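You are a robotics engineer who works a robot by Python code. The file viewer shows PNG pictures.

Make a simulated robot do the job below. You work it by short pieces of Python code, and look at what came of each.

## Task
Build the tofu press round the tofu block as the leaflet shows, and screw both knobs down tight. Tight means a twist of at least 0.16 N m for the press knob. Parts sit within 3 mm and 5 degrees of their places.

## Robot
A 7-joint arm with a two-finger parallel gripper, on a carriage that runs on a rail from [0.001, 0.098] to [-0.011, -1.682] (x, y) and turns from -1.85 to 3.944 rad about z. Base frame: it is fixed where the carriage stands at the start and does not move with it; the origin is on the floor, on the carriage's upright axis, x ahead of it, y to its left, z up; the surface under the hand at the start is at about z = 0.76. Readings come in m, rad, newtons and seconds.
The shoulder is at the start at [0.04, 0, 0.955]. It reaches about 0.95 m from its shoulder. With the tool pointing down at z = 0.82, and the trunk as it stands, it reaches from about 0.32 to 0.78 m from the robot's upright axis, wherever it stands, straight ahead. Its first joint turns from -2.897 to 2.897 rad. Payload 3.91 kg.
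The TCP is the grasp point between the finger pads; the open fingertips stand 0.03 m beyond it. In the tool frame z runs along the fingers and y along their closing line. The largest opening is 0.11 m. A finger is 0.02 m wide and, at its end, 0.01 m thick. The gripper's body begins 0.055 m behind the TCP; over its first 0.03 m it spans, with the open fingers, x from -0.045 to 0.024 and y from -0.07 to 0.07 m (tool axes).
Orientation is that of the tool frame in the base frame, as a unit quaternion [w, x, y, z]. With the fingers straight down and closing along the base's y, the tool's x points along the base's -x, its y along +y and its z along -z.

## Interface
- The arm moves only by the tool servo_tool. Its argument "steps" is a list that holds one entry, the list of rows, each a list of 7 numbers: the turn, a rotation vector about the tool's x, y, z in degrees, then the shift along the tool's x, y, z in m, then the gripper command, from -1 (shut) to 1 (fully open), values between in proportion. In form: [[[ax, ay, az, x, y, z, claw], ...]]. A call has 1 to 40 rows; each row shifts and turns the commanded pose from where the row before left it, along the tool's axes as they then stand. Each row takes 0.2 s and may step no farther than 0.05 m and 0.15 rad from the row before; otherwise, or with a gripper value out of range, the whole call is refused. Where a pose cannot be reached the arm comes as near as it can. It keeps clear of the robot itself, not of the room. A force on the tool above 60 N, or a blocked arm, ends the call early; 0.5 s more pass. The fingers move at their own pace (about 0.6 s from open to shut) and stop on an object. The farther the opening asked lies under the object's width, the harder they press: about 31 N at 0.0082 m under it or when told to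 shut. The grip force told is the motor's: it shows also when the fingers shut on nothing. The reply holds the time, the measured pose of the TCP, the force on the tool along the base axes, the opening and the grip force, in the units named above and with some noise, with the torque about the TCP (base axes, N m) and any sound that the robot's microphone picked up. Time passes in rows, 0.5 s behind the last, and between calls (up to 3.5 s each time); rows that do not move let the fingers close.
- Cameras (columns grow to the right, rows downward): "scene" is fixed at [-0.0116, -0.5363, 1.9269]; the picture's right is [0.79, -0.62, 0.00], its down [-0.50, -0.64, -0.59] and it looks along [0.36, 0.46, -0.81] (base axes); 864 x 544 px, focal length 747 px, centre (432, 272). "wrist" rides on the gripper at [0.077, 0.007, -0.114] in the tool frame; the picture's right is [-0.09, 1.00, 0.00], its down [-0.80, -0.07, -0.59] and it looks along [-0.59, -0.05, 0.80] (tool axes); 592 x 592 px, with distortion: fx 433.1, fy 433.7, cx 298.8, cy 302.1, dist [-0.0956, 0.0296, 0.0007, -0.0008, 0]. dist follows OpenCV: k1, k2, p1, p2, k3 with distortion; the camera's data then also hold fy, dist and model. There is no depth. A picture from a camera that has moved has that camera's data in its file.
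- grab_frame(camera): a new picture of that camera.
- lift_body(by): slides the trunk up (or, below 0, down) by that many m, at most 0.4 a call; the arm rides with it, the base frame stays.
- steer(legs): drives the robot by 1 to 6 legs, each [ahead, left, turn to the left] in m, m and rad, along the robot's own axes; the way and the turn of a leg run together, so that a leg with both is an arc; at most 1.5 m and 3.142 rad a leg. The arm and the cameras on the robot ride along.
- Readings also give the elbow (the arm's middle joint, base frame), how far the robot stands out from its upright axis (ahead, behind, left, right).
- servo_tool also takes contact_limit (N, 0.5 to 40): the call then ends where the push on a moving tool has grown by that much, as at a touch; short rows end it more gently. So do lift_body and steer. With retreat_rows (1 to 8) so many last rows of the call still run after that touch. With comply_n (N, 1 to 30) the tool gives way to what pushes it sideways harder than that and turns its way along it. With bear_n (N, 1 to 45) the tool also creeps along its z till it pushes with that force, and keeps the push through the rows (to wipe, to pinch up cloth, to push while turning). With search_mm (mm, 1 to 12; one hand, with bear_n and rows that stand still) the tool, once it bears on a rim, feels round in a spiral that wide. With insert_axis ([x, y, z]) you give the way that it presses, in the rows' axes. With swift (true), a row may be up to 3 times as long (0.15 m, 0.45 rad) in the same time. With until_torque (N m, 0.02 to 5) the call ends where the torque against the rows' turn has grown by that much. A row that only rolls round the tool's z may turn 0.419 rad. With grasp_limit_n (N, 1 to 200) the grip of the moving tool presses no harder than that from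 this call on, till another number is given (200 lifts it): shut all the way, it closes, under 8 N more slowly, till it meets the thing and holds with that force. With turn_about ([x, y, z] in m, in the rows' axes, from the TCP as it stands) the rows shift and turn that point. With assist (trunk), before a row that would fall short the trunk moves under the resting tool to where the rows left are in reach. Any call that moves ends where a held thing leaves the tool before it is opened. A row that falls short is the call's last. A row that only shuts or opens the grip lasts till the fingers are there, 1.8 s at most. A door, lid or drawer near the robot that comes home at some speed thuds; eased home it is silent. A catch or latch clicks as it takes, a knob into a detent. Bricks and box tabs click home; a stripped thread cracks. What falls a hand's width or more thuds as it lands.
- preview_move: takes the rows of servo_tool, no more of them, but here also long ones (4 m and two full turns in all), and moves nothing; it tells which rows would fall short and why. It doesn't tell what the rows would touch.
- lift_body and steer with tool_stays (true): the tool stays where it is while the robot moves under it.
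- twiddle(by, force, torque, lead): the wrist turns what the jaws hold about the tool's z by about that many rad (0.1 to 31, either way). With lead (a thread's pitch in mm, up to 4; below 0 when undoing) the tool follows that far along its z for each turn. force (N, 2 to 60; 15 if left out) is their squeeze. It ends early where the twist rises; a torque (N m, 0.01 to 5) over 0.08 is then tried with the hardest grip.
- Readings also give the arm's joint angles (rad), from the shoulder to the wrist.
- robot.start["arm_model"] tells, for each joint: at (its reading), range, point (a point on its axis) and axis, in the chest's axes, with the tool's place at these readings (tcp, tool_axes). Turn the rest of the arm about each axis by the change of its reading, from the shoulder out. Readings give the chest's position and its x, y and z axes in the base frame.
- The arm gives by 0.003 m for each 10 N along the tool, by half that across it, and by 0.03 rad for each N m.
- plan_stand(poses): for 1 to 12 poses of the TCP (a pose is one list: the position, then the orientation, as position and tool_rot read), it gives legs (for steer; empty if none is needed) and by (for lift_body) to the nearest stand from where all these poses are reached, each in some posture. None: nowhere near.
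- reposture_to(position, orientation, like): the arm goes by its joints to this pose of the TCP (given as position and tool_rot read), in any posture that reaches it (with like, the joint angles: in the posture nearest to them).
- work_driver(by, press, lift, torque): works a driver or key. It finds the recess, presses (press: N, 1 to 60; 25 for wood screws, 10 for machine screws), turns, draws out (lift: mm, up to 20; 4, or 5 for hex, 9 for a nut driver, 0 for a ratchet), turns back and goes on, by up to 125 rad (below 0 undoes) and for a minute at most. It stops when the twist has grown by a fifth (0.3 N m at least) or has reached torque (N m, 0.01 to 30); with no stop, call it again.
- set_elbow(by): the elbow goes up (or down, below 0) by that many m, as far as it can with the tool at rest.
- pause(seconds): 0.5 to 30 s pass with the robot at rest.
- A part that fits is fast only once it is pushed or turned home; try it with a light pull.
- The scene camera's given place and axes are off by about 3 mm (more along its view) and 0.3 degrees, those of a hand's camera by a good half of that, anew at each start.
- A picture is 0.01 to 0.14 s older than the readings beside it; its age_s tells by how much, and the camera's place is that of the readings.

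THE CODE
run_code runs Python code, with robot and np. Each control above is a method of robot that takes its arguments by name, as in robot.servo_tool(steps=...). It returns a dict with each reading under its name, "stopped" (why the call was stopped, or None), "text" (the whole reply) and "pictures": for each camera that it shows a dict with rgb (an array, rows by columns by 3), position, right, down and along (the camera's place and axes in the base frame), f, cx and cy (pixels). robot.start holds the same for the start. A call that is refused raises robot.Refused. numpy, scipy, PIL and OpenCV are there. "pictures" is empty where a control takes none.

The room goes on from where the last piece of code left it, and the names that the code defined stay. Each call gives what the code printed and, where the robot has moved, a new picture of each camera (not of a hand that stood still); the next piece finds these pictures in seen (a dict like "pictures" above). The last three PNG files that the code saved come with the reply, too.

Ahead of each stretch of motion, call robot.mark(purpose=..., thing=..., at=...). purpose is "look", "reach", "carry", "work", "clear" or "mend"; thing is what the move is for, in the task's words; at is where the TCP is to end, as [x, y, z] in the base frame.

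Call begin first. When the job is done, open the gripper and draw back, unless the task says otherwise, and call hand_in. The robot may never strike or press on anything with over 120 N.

Request:
begin()

```text
The code runs in /workdir/runs/start0.
clock: 0.0
position: [0.4466, -0.2054, 1.0354]
tool_rot: [0.0, 0.0, 1.0, 0.001]
contact_force: [0.7, -0.4, -0.3]
ft_torque: [0.01, 0.01, -0.02]
gripper_width: 0.1099
grasp_force: 0.0
joint angles: [0.25, 0.18, -0.248, 1.73, 0.047, 1.237, -0.51]
elbow: [0.1373, -0.036, 1.3231]
trunk travel left (down, up): [-0.4, 0.19]
robot x, y, heading: [-0.0015, -0.0017, 0.001]
stands out: [0.5, 0.209, 0.309, 1.893]
chest position: [-0.0006, -0.0001, 0.9549]
chest axes: [[1.0, 0.0, 0.0], [0.0, 1.0, 0.0], [0.0, 0.0, 1.0]]
at 0 s; pictures: scene, wrist
```

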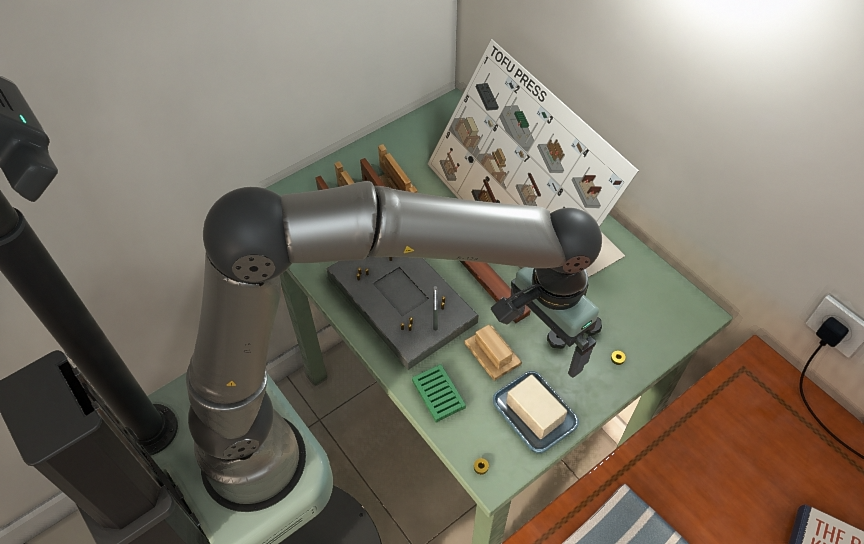

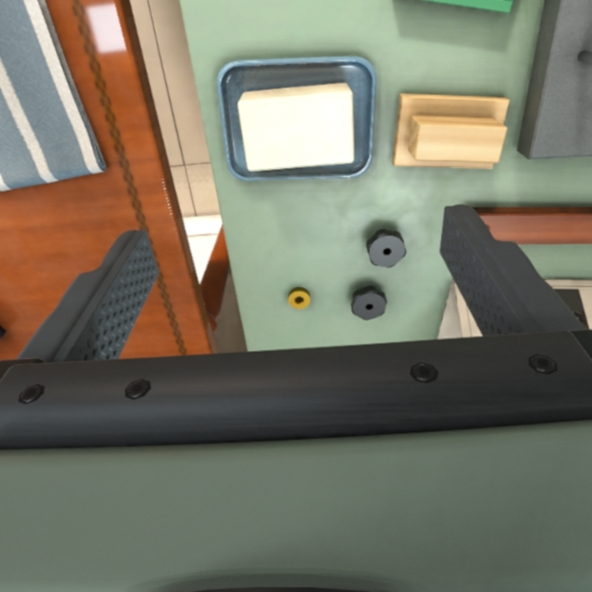

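```python
import numpy as np, cv2, json
from PIL import Image
print({k:(v if k not in('pictures',) else None) for k,v in robot.start.items()})
p=robot.start['pictures']
for c in p: print(c,{k:v for k,v in p[c].items() if k!='rgb'})
def crop(img,x0,y0,x1,y1,s,name):
    im=Image.fromarray(img[y0:y1,x0:x1]).resize((int((x1-x0)*s),int((y1-y0)*s)),Image.LANCZOS); im.save(name)
fr=[robot.grab_frame(camera='scene') for i in range(8)]
print(fr[0].keys())
```

```text
{'stopped': None, 'text': 'clock: 0.0\nposition: [0.4466, -0.2054, 1.0354]\ntool_rot: [0.0, 0.0, 1.0, 0.001]\ncontact_force: [0.7, -0.4, -0.3]\nft_torque: [0.01, 0.01, -0.02]\ngripper_width: 0.1099\ngrasp_force: 0.0\njoint angles: [0.25, 0.18, -0.248, 1.73, 0.047, 1.237, -0.51]\nelbow: [0.1373, -0.036, 1.3231]\ntrunk travel left (down, up): [-0.4, 0.19]\nrobot x, y, heading: [-0.0015, -0.0017, 0.001]\nstands out: [0.5, 0.209, 0.309, 1.893]\nchest position: [-0.0006, -0.0001, 0.9549]\nchest axes: [[1.0, 0.0, 0.0], [0.0, 1.0, 0.0], [0.0, 0.0, 1.0]]', 'clock': 0.0, 'position': [0.4466, -0.2054, 1.0354], 'tool_rot': [0.0, 0.0, 1.0, 0.001], 'contact_force': [0.7, -0.4, -0.3], 'ft_torque': [0.01, 0.01, -0.02], 'gripper_width': 0.1099, 'grasp_force': 0.0, 'joint angles': [0.25, 0.18, -0.248, 1.73, 0.047, 1.237, -0.51], 'elbow': [0.1373, -0.036, 1.3231], 'trunk travel left (down, up)': [-0.4, 0.19], 'robot x, y, heading': [-0.0015, -0.0017, 0.001], 'stands out': [0.5, 0.209, 0.309, 1.893], 'chest position': [-0.0006, -0.0001, 0.9549], 'chest axes': [[1.0, 0.0, 0.0], [0.0, 1.0, 0.0], [0.0, 0.0, 1.0]], 'pictures': None, 'arm_model': {'at': [0.25045, 0.17959, -0.24819, 1.7298, 0.0466, 1.23796, -0.50999], 'range': [[-2.86234, 2.86234], [-1.46608, 2.05949], [-2.56563, 2.56563], [0.03491, 2.56563], [-2.86234, 2.86234], [-2.00713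, 2.00713], [-3.00197, 3.00197]], 'point': [[0.04, 0.0, -0.16], [0.04, 0.0, 0.0], [0.0597, -0.005, 0.1122], [0.1384, -0.0348, 0.3673], [0.245, -0.0924, 0.3654], [0.447, -0.2053, 0.2854], [0.447, -0.2053, 0.2154]], 'axis': [[0.0, 0.0, -1.0], [0.2478, 0.9688, 0.0], [0.1731, -0.0443, 0.9839], [0.4744, 0.8792, -0.0439], [0.8249, -0.4614, -0.3267], [0.4882, 0.8727, 0.0002], [0.0001, 0.0001, -1.0]], 'slides': [False, False, False, False, False, False, False], 'tcp': [0.447, -0.2053, 0.0804], 'tool_axes': [[-1.0, 0.0, -0.0001], [0.0, 1.0, 0.0001], [0.0001, 0.0001, -1.0]]}}
scene {'position': array([-0.0116, -0.5363,  1.9269]), 'right': array([ 0.7873, -0.6166,  0.    ]), 'down': array([-0.4998, -0.6383, -0.5855]), 'along': array([ 0.361 ,  0.461 , -0.8107]), 'f': 747.3, 'cx': 432.0, 'cy': 272.0, 'age_s': 0.114}
wrist {'position': array([ 0.3701, -0.1992,  1.1499]), 'right': array([8.850e-02, 9.961e-01, 2.000e-04]), 'down': array([ 0.8011, -0.0712,  0.5943]), 'along': array([ 0.5919, -0.0525, -0.8042]), 'f': 433.1, 'cx': 298.8, 'cy': 302.1, 'fy': 433.7, 'dist': array([-0.0956,  0.0296,  0.0007, -0.0008,  0.    ]), 'model': 'radial', 'age_s': 0.028}
dict_keys(['stopped', 'text', 'taken', 'pictures'])
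at 0 s; pictures: none, as the robot has not moved
```

```python
def avg(cam,n=10):
    ps=[robot.grab_frame(camera=cam)['pictures'][cam] for i in range(n)]
    d=dict(ps[-1]); d['rgb']=np.mean([q['rgb'].astype(float) for q in ps],0).round().astype(np.uint8); return d
S0=avg('scene',16); W0=avg('wrist',8)
crop(S0['rgb'],420,30,650,230,5,'a.png')
crop(S0['rgb'],300,230,650,490,4,'b.png')
crop(S0['rgb'],290,120,450,220,6,'c.png')
```

```text
at 0 s; pictures: a.png, b.png, c.png
```

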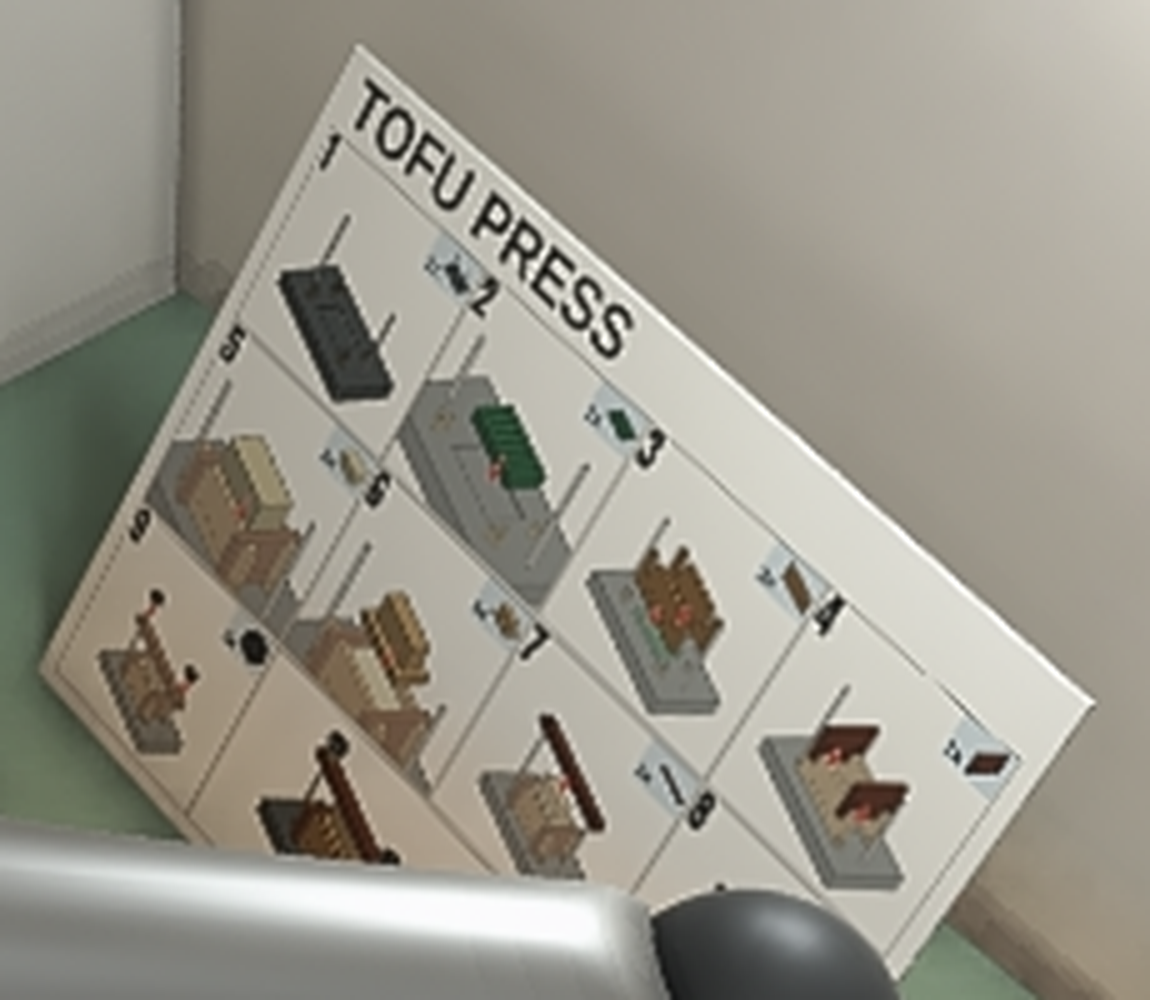

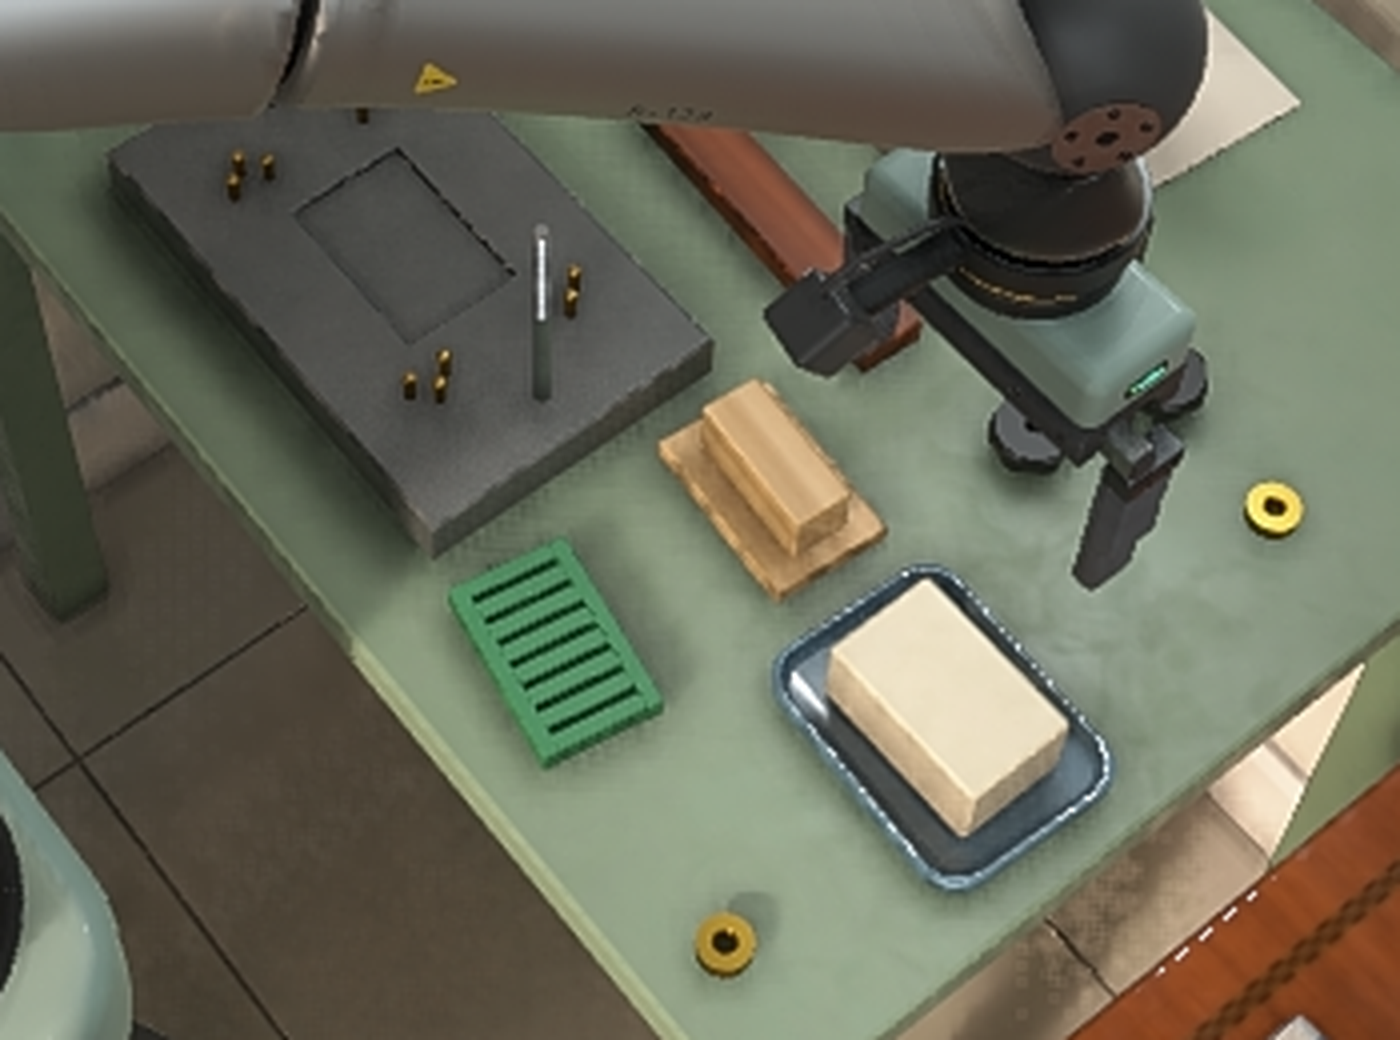

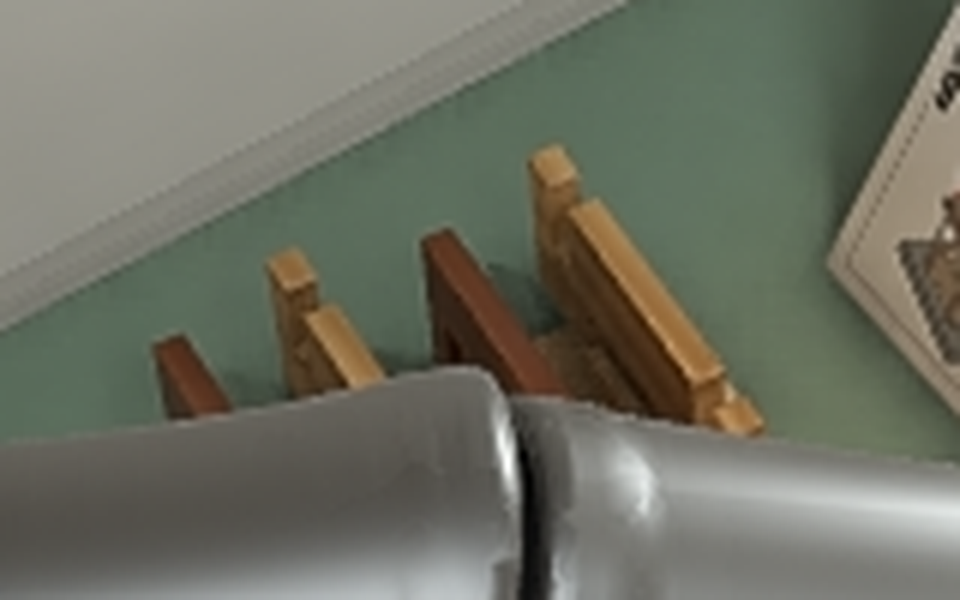

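```python
from scipy.spatial.transform import Rotation as Rot
def camR(c): return np.array([c['right'],c['down'],c['along']])
def Kd(c):
    K=np.array([[c['f'],0,c['cx']],[0,c.get('fy',c['f']),c['cy']],[0,0,1.]]); return K,np.array(c.get('dist',np.zeros(5)),float)
def ray(c,u,v):
    K,d=Kd(c); x=cv2.undistortPointsIter(np.array([[[u,v]]],float),K,d,None,None,(3,50,1e-9))[0,0]
    r=camR(c).T@np.array([x[0],x[1],1.]); return r/np.linalg.norm(r)
def bp(c,u,v,z):
    r=ray(c,u,v); o=np.array(c['position']); return o+r*(z-o[2])/r[2]
def proj(c,P):
    P=np.atleast_2d(np.array(P,float)); K,d=Kd(c); X=(P-np.array(c['position']))@camR(c).T
    return cv2.projectPoints(X,np.zeros(3),np.zeros(3),K,d)[0][:,0]
def tri(obs):
    A=np.zeros((3,3));b=np.zeros(3)
    for c,u,v in obs:
        r=ray(c,u,v);M=np.eye(3)-np.outer(r,r);A+=M;b+=M@np.array(c['position'])
    P=np.linalg.solve(A,b); return P,[np.round(proj(c,P)[0]-[u,v],1) for c,u,v in obs]
np.set_printoptions(precision=4,suppress=True)
def cb(x,y): return (300+x/4-.5,230+y/4-.5)
for n,(x,y),z in [('plate c1',(432,530),.785),('plate c2',(712,342),.785),('plate c3',(108,155),.785),('pocket',(296,213),.785),('pocket',(399,149),.785),('pocket',(516,272),.785),('pocket',(413,342),.785),('rod',(542,398),.785),
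  ('grid',(449,595),.775),('grid',(563,538),.775),('grid',(663,702),.775),('grid',(545,760),.775),('tofu',(831,650),.80),('tofu',(928,577),.80),('tofu',(1068,724),.80),('tofu',(970,800),.80),('sp1',(725,940),.775),('sp2',(1273,505),.775),('bar',(890,345),.775)]:
    print(n,bp(S0,*cb(x,y),z))
print('tofu',tri([(S0,*cb(831,650)),(W0,353,91)]),tri([(S0,*cb(928,577)),(W0,355,163)]),tri([(S0,*cb(1068,724)),(W0,247,171)]),tri([(S0,*cb(970,800)),(W0,238,101)]))
print('sp2',tri([(S0,*cb(1273,505)),(W0,299,300)]))
print('plate',tri([(S0,*cb(712,342)),(W0,529,158)]))
def ca(x,y): return (420+x/5-.5,30+y/5-.5)
print('leaf bl',bp(S0,*ca(40,672),.76))
for u,v in [(733,319),(487,515),(458,88),(262,192)]: print('table',bp(S0,u,v,.76))
for (x,y) in [(550,160),(740,410),(440,240),(290,265),(170,345)]: print('wall',bp(S0,290+x/6,120+y/6,.84))
crop(W0['rgb'],200,0,592,360,3,'a.png')
```

```text
plate c1 [ 0.3447 -0.0123  0.785 ]
plate c2 [ 0.5025 -0.0133  0.785 ]
plate c3 [0.3452 0.243  0.785 ]
pocket [0.3957 0.1608 0.785 ]
pocket [0.4556 0.161  0.785 ]
pocket [0.4561 0.0714 0.785 ]
pocket [0.396  0.0701 0.785 ]
rod [0.4237 0.0108 0.785 ]
grid [ 0.3345 -0.0377  0.775 ]
grid [ 0.3905 -0.0462  0.775 ]
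grid [ 0.375  -0.1335  0.775 ]
grid [ 0.3196 -0.1235  0.775 ]
tofu [ 0.4368 -0.1671  0.8   ]
tofu [ 0.4918 -0.1668  0.8   ]
tofu [ 0.4911 -0.2522  0.8   ]
tofu [ 0.4366 -0.2519  0.8   ]
sp1 [ 0.3282 -0.2292  0.775 ]
sp2 [ 0.6465 -0.2258  0.775 ]
bar [ 0.5699 -0.06    0.775 ]
tofu (array([ 0.4367, -0.1648,  0.7968]), [array([-1.1, -0.1]), array([-1.6,  2. ])]) (array([ 0.4954, -0.1629,  0.7894]), [array([-0.7,  0.2]), array([-0.5,  1.3])]) (array([ 0.4895, -0.2527,  0.8021]), [array([-0.4,  0.2]), array([-0.2,  0.8])]) (array([ 0.4352, -0.2517,  0.8009]), [array([-0.7,  0.2]), array([-0.6,  1.5])])
sp2 (array([ 0.6513, -0.2236,  0.7653]), [array([-0.2,  0.4]), array([0.3, 0.6])])
plate (array([ 0.4937, -0.0221,  0.8059]), [array([-0.1, -0.5]), array([-0.8, -0.6])])
leaf bl [0.6772 0.359  0.76  ]
table [ 0.8788 -0.2988  0.76  ]
table [ 0.2873 -0.2938  0.76  ]
table [0.8838 0.5084 0.76  ]
table [0.3556 0.5083 0.76  ]
wall [0.5861 0.3936 0.84  ]
wall [0.5679 0.2628 0.84  ]
wall [0.535  0.3858 0.84  ]
wall [0.4889 0.4072 0.84  ]
wall [0.4376 0.4013 0.84  ]
at 0 s; pictures: a.png
```

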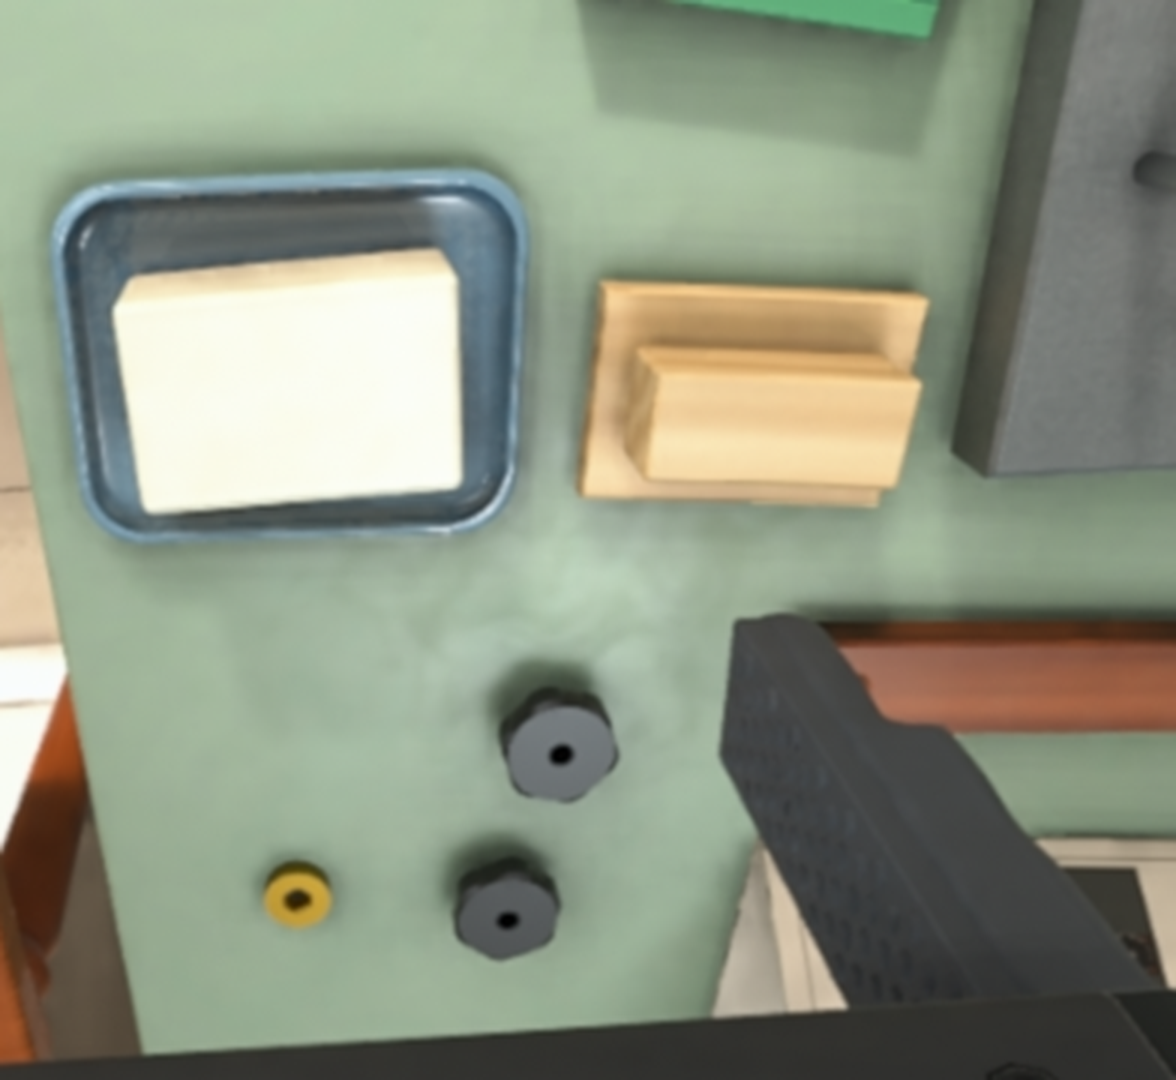

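```python
def q2R(q): return Rot.from_quat([q[1],q[2],q[3],q[0]]).as_matrix()
def R2q(R):
    q=Rot.from_matrix(R).as_quat(); return [q[3],q[0],q[1],q[2]]
RD=np.diag([-1.,1,-1])
def Rz(d): return Rot.from_euler('z',d,degrees=True).as_matrix()
def Ry(d): return Rot.from_euler('y',d,degrees=True).as_matrix()
def Rx(d): return Rot.from_euler('x',d,degrees=True).as_matrix()
def RT(yaw=0,tilt=0): return Rz(yaw)@Ry(-tilt)@RD
st=robot.start
R0=q2R(st['tool_rot']);P0=np.array(st['position'])
camT=R0.T@(W0['position']-P0); camRt=camR(W0)@R0
print(camT,camRt)
def fakecam(P,R):
    c=dict(W0); c['position']=np.array(P)+R@camT; M=camRt@R.T; c['right'],c['down'],c['along']=M; return c
def bpy(c,u,v,y):
    r=ray(c,u,v); o=np.array(c['position']); return o+r*(y-o[1])/r[1]
def bpx(c,u,v,x):
    r=ray(c,u,v); o=np.array(c['position']); return o+r*(x-o[0])/r[0]
BL=bp(S0,*ca(40,672),.76); TL=bpy(S0,*ca(357,45),BL[1]); TR=bp(S0,*ca(1097,703),TL[2]); print(BL,TL,TR)
BR=BL+TR-TL
up=TL-BL
for P,t in [((0.56,0.14,1.08),32),((0.54,0.14,1.08),35),((0.56,0.14,1.12),28),((0.52,0.14,1.10),33)]:
    c=fakecam(P,RT(5,t)); print(P,t,c['position'],proj(c,[BL,BR,BL+.85*up,BR+.85*up]).round().tolist())
```

```text
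[ 0.0765  0.0064 -0.1145] [[-0.0885  0.9961  0.0018]
 [-0.8011 -0.07   -0.5944]
 [-0.5919 -0.0541  0.8041]]
[0.6772 0.359  0.76  ] [0.836  0.359  1.0083] [ 0.8018 -0.062   1.0083]
(0.56, 0.14, 1.08) 32 [0.4344 0.1355 1.1366] [[522.0, 7.0], [31.0, -25.0], [513.0, 279.0], [64.0, 280.0]]
(0.54, 0.14, 1.08) 35 [0.4116 0.1352 1.1299] [[517.0, 5.0], [33.0, -24.0], [503.0, 272.0], [73.0, 276.0]]
(0.56, 0.14, 1.12) 28 [0.4386 0.1358 1.1852] [[505.0, 12.0], [57.0, -19.0], [505.0, 265.0], [74.0, 260.0]]
(0.52, 0.14, 1.1) 33 [0.3934 0.1354 1.1544] [[500.0, 25.0], [57.0, 0.0], [491.0, 272.0], [86.0, 274.0]]
at 0 s; pictures: none, as the robot has not moved
```

```python
from scipy.spatial.transform import Slerp
ST={'P':P0.copy(),'R':R0.copy(),'g':1.0,'last':st}
def g_of(w): return float(np.clip(w/0.11*2-1,-1,1))
def poses2rows(ps,P=None,R=None):
    P=ST['P'] if P is None else P; R=ST['R'] if R is None else R; rows=[]
    for p,r,g in ps:
        rv=Rot.from_matrix(R.T@r).as_rotvec(degrees=True); d=R.T@(p-P)
        rows.append([float(x) for x in (*rv,*d,g)]); P,R=p,r
    return rows
def path(wps,v=0.04,w=0.13,blend=0.03,acc=0.016,end_slow=True):
    """wps: list of (P,R,g[,vmax]); returns eased, corner-rounded poses"""
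    Ps=[ST['P']];Rs=[ST['R']];gs=[ST['g']];vs=[]
    for wp in wps:
        Ps.append(np.array(wp[0],float)); Rs.append(Rs[-1] if wp[1] is None else wp[1]); gs.append(gs[-1] if wp[2] is None else wp[2]); vs.append(wp[3] if len(wp)>3 else v)
    D=[];
    for i in range(len(wps)):
        L=np.linalg.norm(Ps[i+1]-Ps[i]); a=Rot.from_matrix(Rs[i].T@Rs[i+1]).magnitude(); D.append(max(L,a*v/w,1e-4))
    S=np.r_[0,np.cumsum(D)]; sl=Slerp(S,Rot.from_matrix(np.array(Rs))); PA=np.array(Ps)
    lin=lambda s:np.array([np.interp(s,S,PA[:,k]) for k in range(3)])
    def pos(s):
        for i in range(1,len(S)-1):
            b=min(blend,D[i-1]*.45,D[i]*.45)
            if b>0 and abs(s-S[i])<b:
                t=(s-S[i]+b)/(2*b); return (1-t)**2*lin(S[i]-b)+2*t*(1-t)*PA[i]+t*t*lin(S[i]+b)
        return lin(s)
    ss=np.linspace(0,S[-1],2000); ds=ss[1]; vm=np.array([vs[min(np.searchsorted(S,s,side='right')-1,len(vs)-1)] for s in ss],float)
    vm[0]=min(vm[0],0.004)
    if end_slow: vm[-1]=min(vm[-1],0.003)
    for i in range(1,len(ss)): vm[i]=min(vm[i],np.sqrt(vm[i-1]**2+2*acc*ds))
    for i in range(len(ss)-2,-1,-1): vm[i]=min(vm[i],np.sqrt(vm[i+1]**2+2*acc*ds))
    T=np.r_[0,np.cumsum(ds/((vm[1:]+vm[:-1])/2))]; n=int(np.ceil(T[-1]))
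    sk=np.interp(np.linspace(0,T[-1],n+1)[1:],T,ss); sk=np.clip(sk,0,S[-1])
    return [(pos(s),sl(s).as_matrix(),float(np.interp(s,S,gs))) for s in sk]
def upd(r):
    ST['last']=r; ST['Pm']=np.array(r['position']); ST['Rm']=q2R(r['tool_rot'])
def brief(r):
    R=q2R(r['tool_rot']); e=Rot.from_matrix(R@RD.T).as_rotvec(degrees=True)
    print('t',r['clock'],'pos',r['position'],'rot',e.round(2),'F',r['contact_force'],'T',r['ft_torque'],'w',r['gripper_width'],'gf',r['grasp_force'],'stop',r['stopped'])
    known=('clock','position','tool_rot','contact_force','ft_torque','gripper_width','grasp_force','elbow','trunk','robot x','stands out','chest')
    for l in r['text'].split('\n'):
        if not l.startswith(known): print('   ',l)
def run(ps,**kw):
    assert len(ps)<=40,len(ps)
    rows=poses2rows(ps); r=robot.servo_tool(steps=[rows],**kw); upd(r)
    if r['stopped'] or kw.get('bear_n') or kw.get('comply_n'): ST['P'],ST['R']=ST['Pm'].copy(),ST['Rm'].copy()
    else: ST['P'],ST['R']=ps[-1][0].copy(),ps[-1][1].copy()
    ST['g']=ps[-1][2]; brief(r); return r
def prev(ps):
    r=robot.preview_move(steps=[poses2rows(ps)]); print(len(ps),r['text']); return r
ps=path([((0.52,0.13,1.10),RT(0,30),1)])
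prev(ps)
```

```text
11 every row is in reach
at 0 s; pictures: scene, wrist
```

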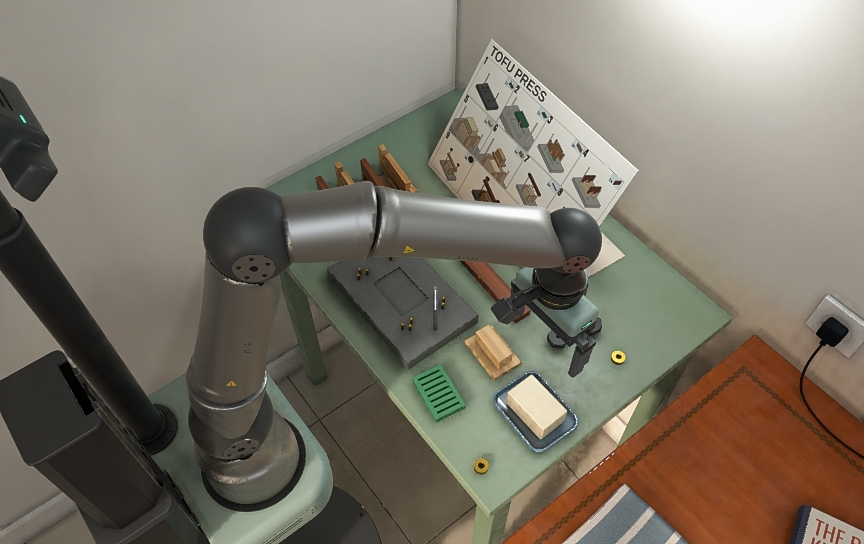

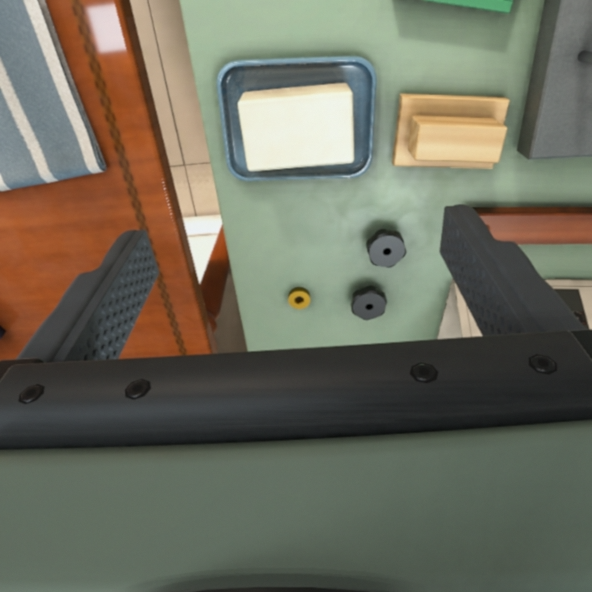

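```python
robot.mark(purpose='look',thing='leaflet',at=[0.52,0.13,1.10])
r=run(ps)
W1=avg('wrist',10); S1=avg('scene',12)
im=W1['rgb'][::-1,::-1]
crop(np.ascontiguousarray(im),40,250,592,592,3,'a.png')
crop(S1['rgb'],420,30,670,300,4.5,'b.png')
```

```text
t 2.8 pos [0.5207, 0.1312, 1.0994] rot [ -0.23 -29.8   -0.12] F [0.0, 0.4, -0.7] T [-0.02, -0.02, -0.02] w 0.1099 gf 0.0 stop None
    joint angles: [-0.183, 0.014, 0.152, 1.82, -0.234, 0.824, 0.456]
    joints allow a turn about the tool's z of: [2.443, -3.316]
at 3 s; pictures: scene, wrist, a.png, b.png
```

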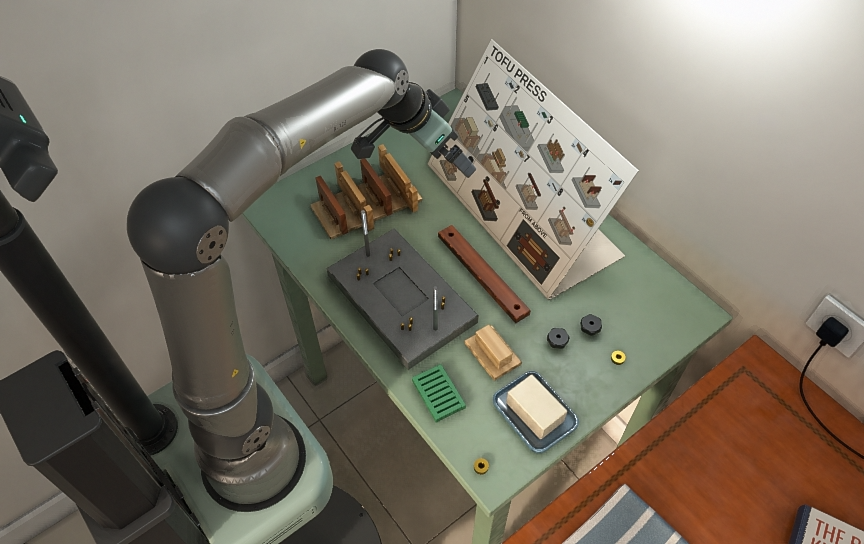

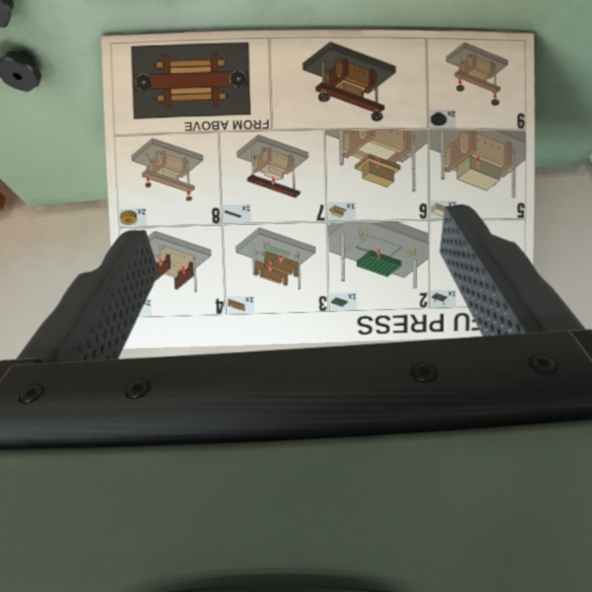

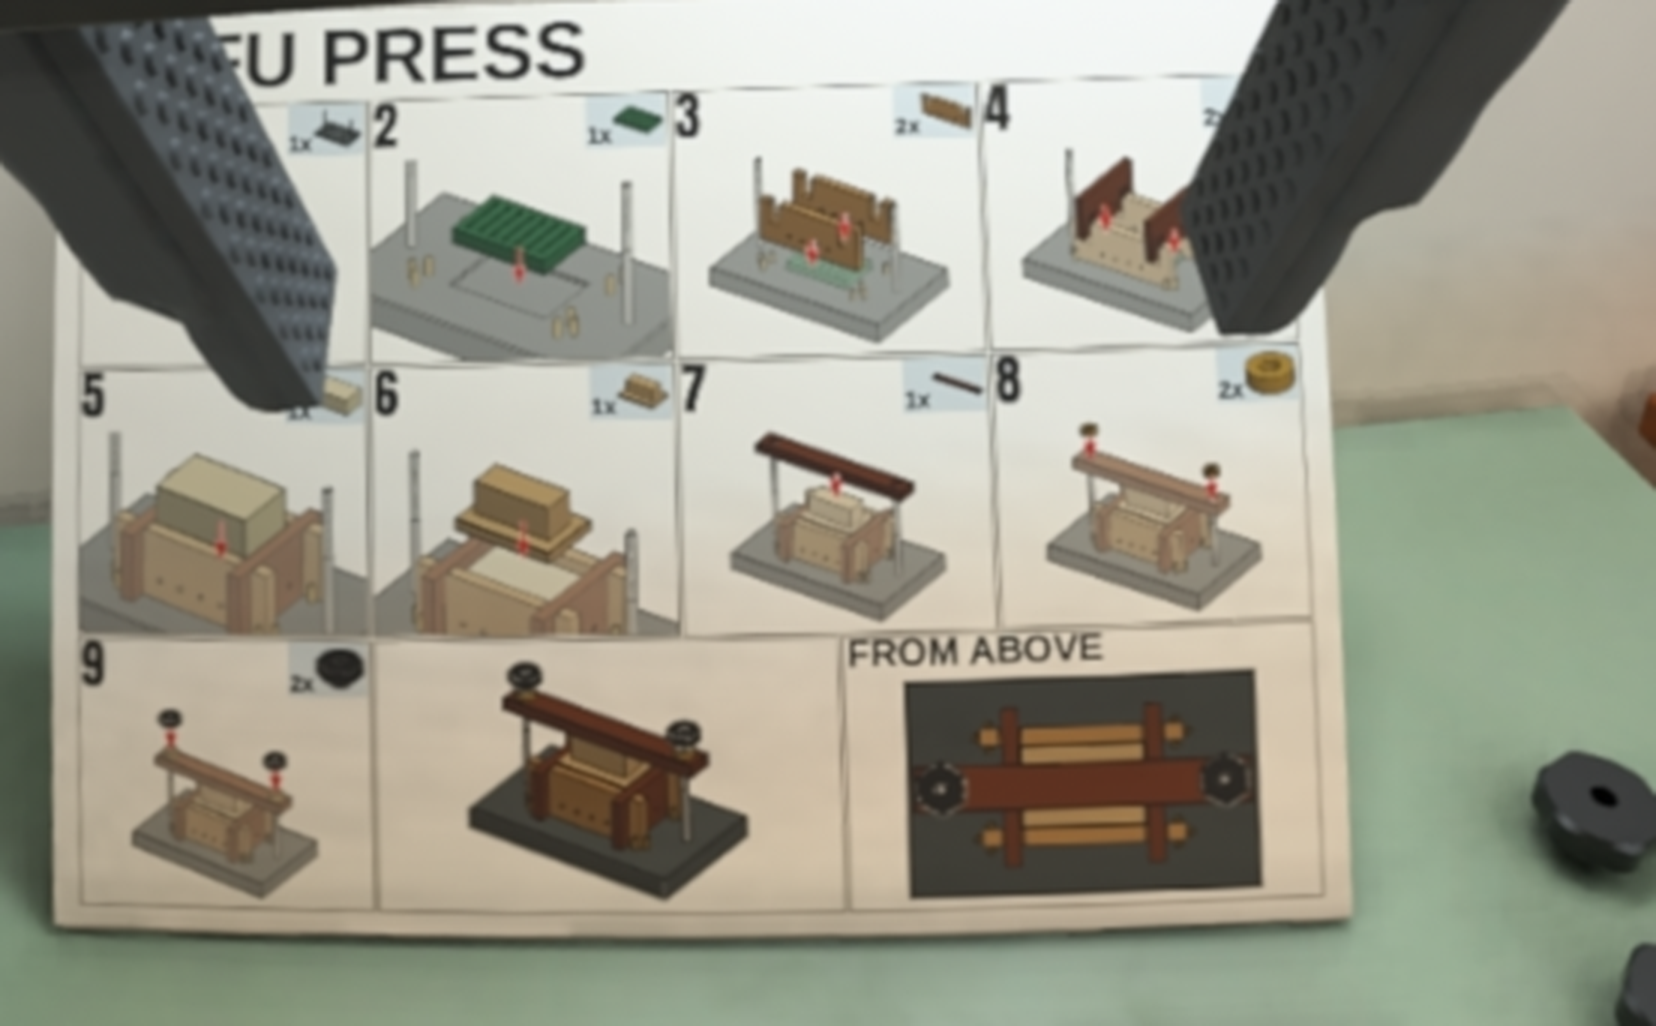

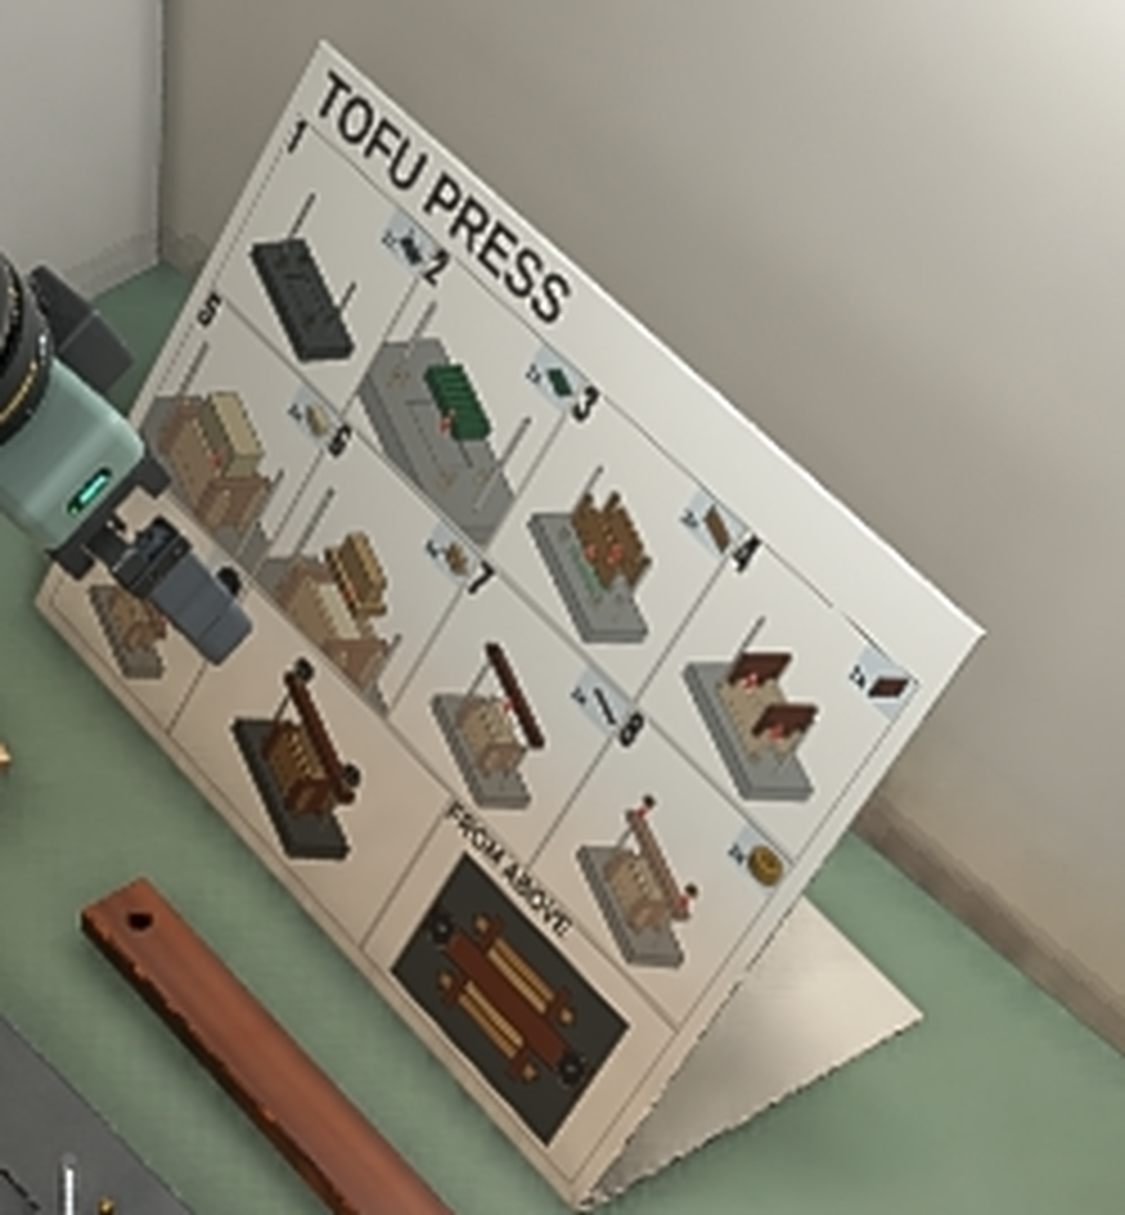

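```python
S1=avg('scene',24)
crop(S1['rgb'],300,135,440,265,9,'a.png')
crop(S1['rgb'],320,200,540,430,6,'b.png')
crop(np.ascontiguousarray(im),150,255,460,380,5,'c.png')
```

```text
at 3 s; pictures: a.png, b.png, c.png
```

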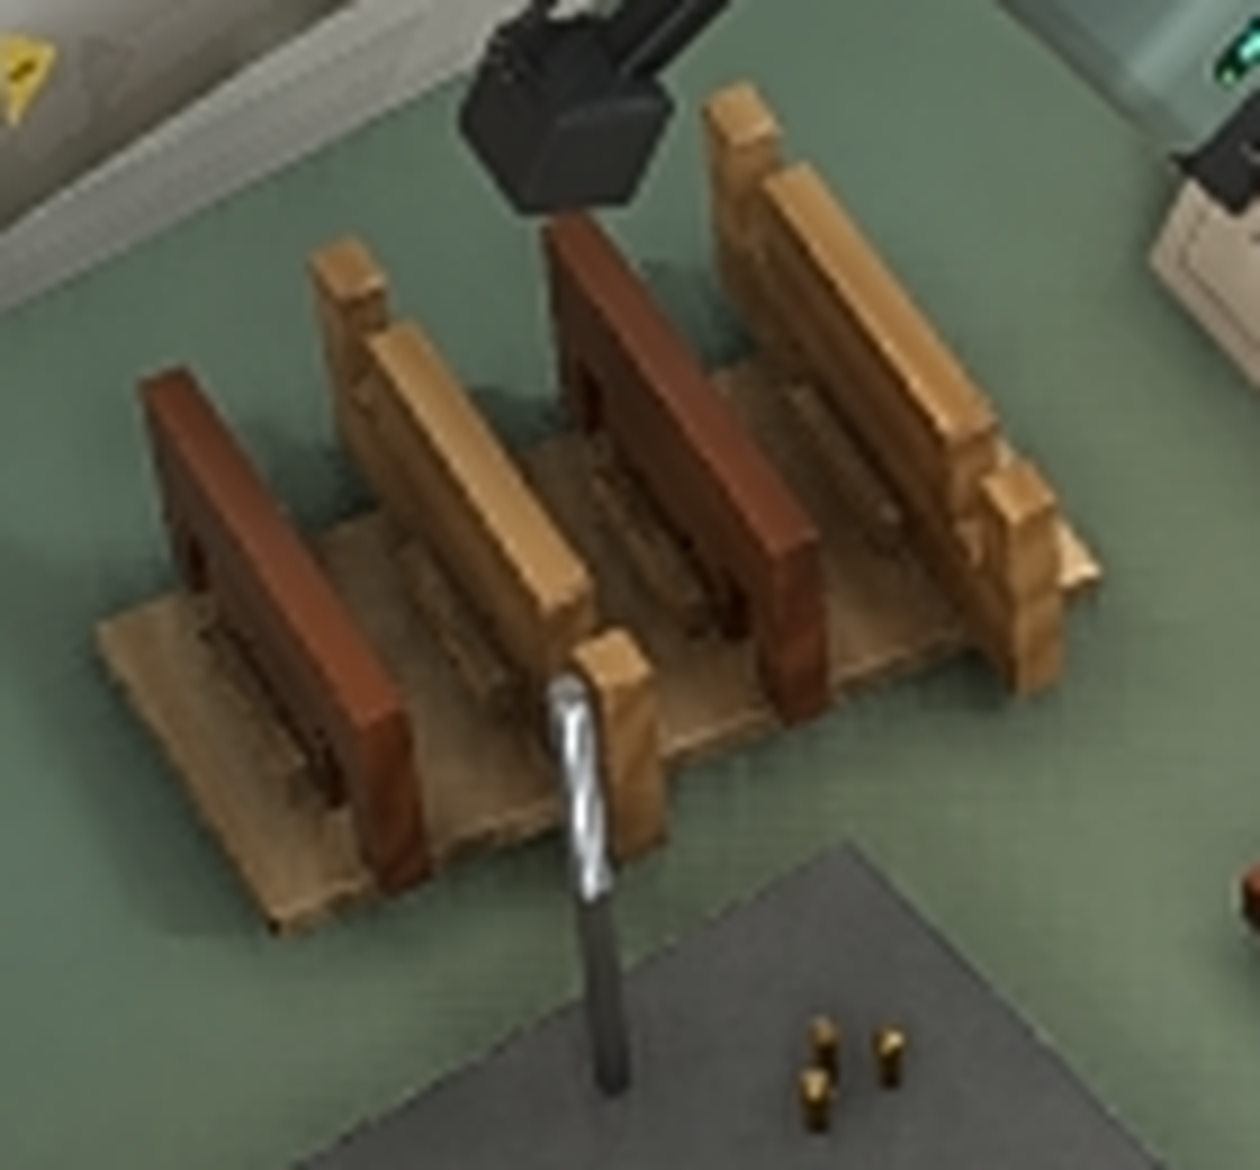

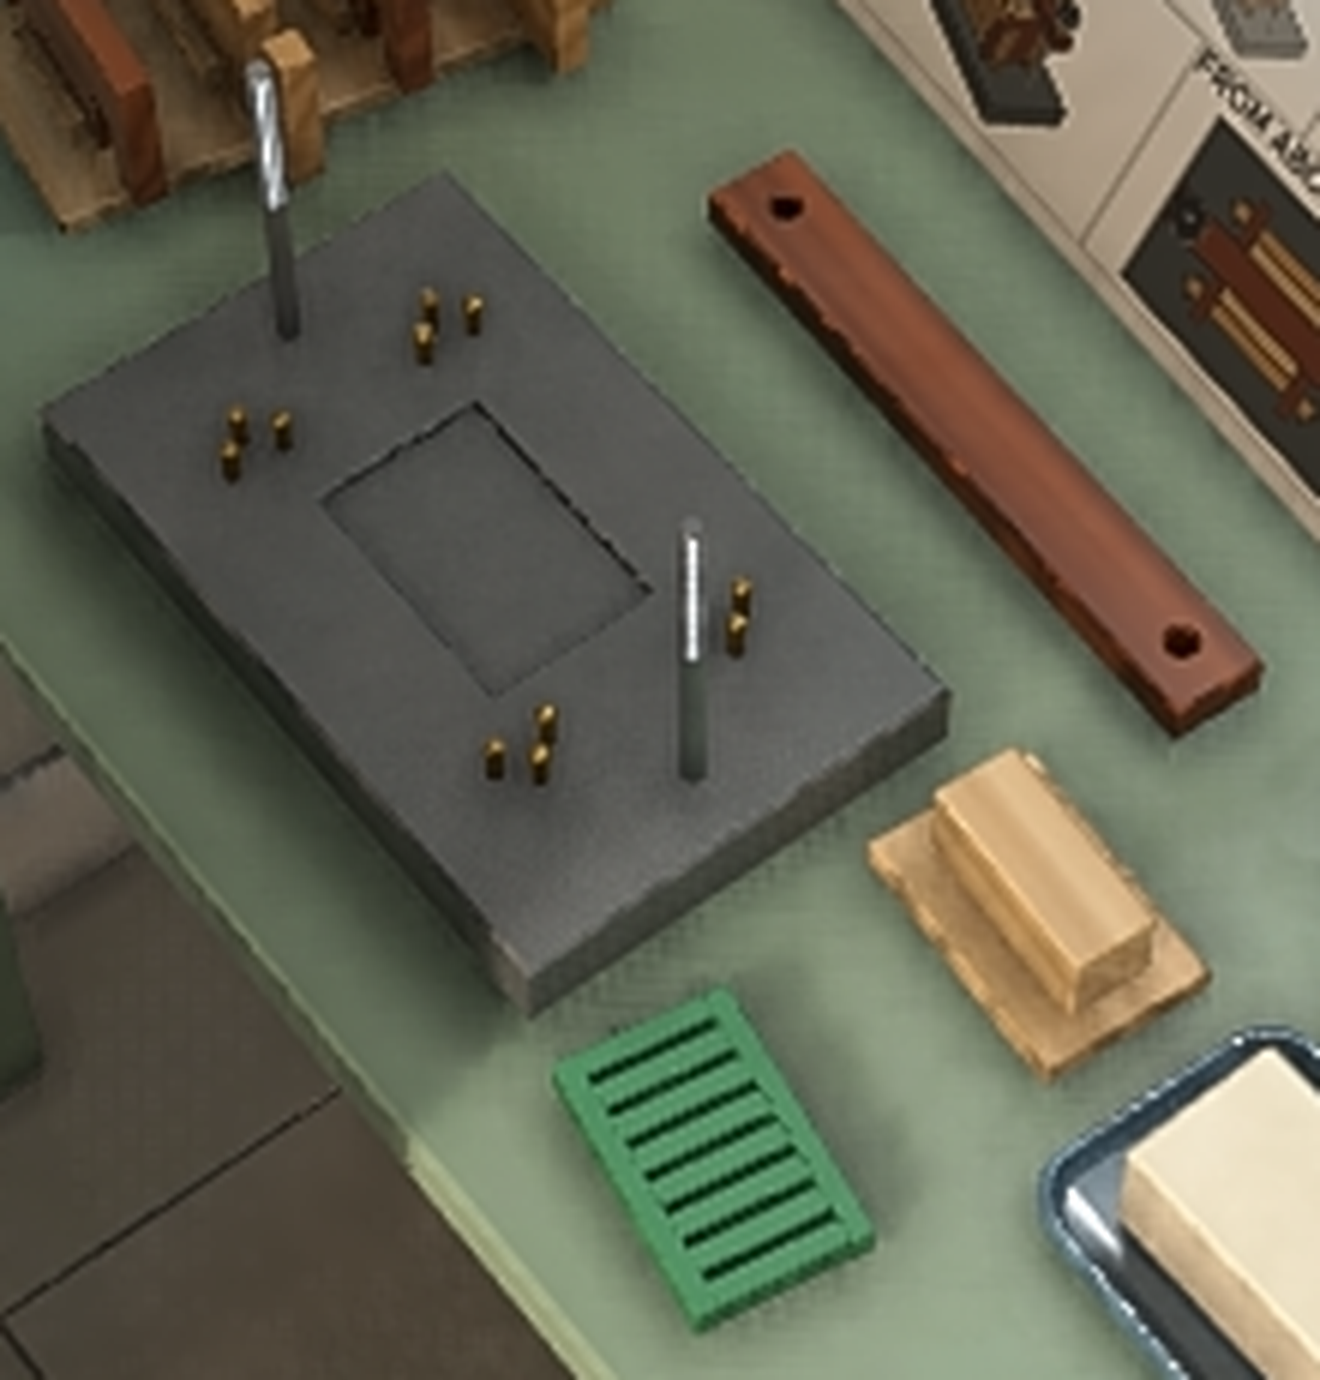

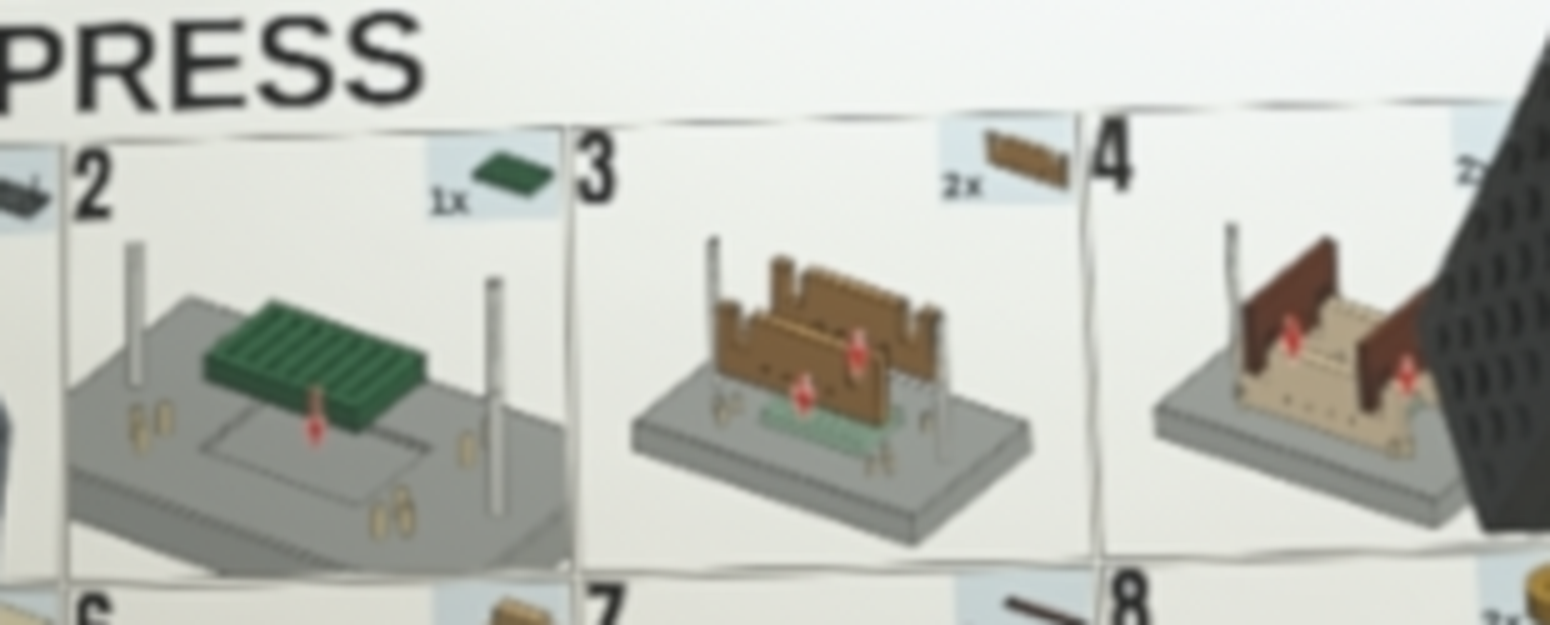

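```python
robot.mark(purpose='reach',thing='green drain grid',at=[0.355,-0.085,0.795])
ps=path([((0.415,0.035,0.985),RT(55,0),0.8)])
r=run(ps)
W2=avg('wrist',10)
crop(W2['rgb'],0,0,592,380,2.6,'a.png')
```

```text
t 5.7 pos [0.4146, 0.0352, 0.985] rot [ 0.    0.   54.87] F [-0.2, 0.3, 0.6] T [0.02, 0.0, 0.03] w 0.0995 gf 0.0 stop None
    joint angles: [-0.068, 0.019, 0.028, 2.066, -0.003, 1.056, -0.86]
    joints allow a turn about the tool's z of: [3.84, -2.094]
at 6 s; pictures: scene, wrist, a.png
```

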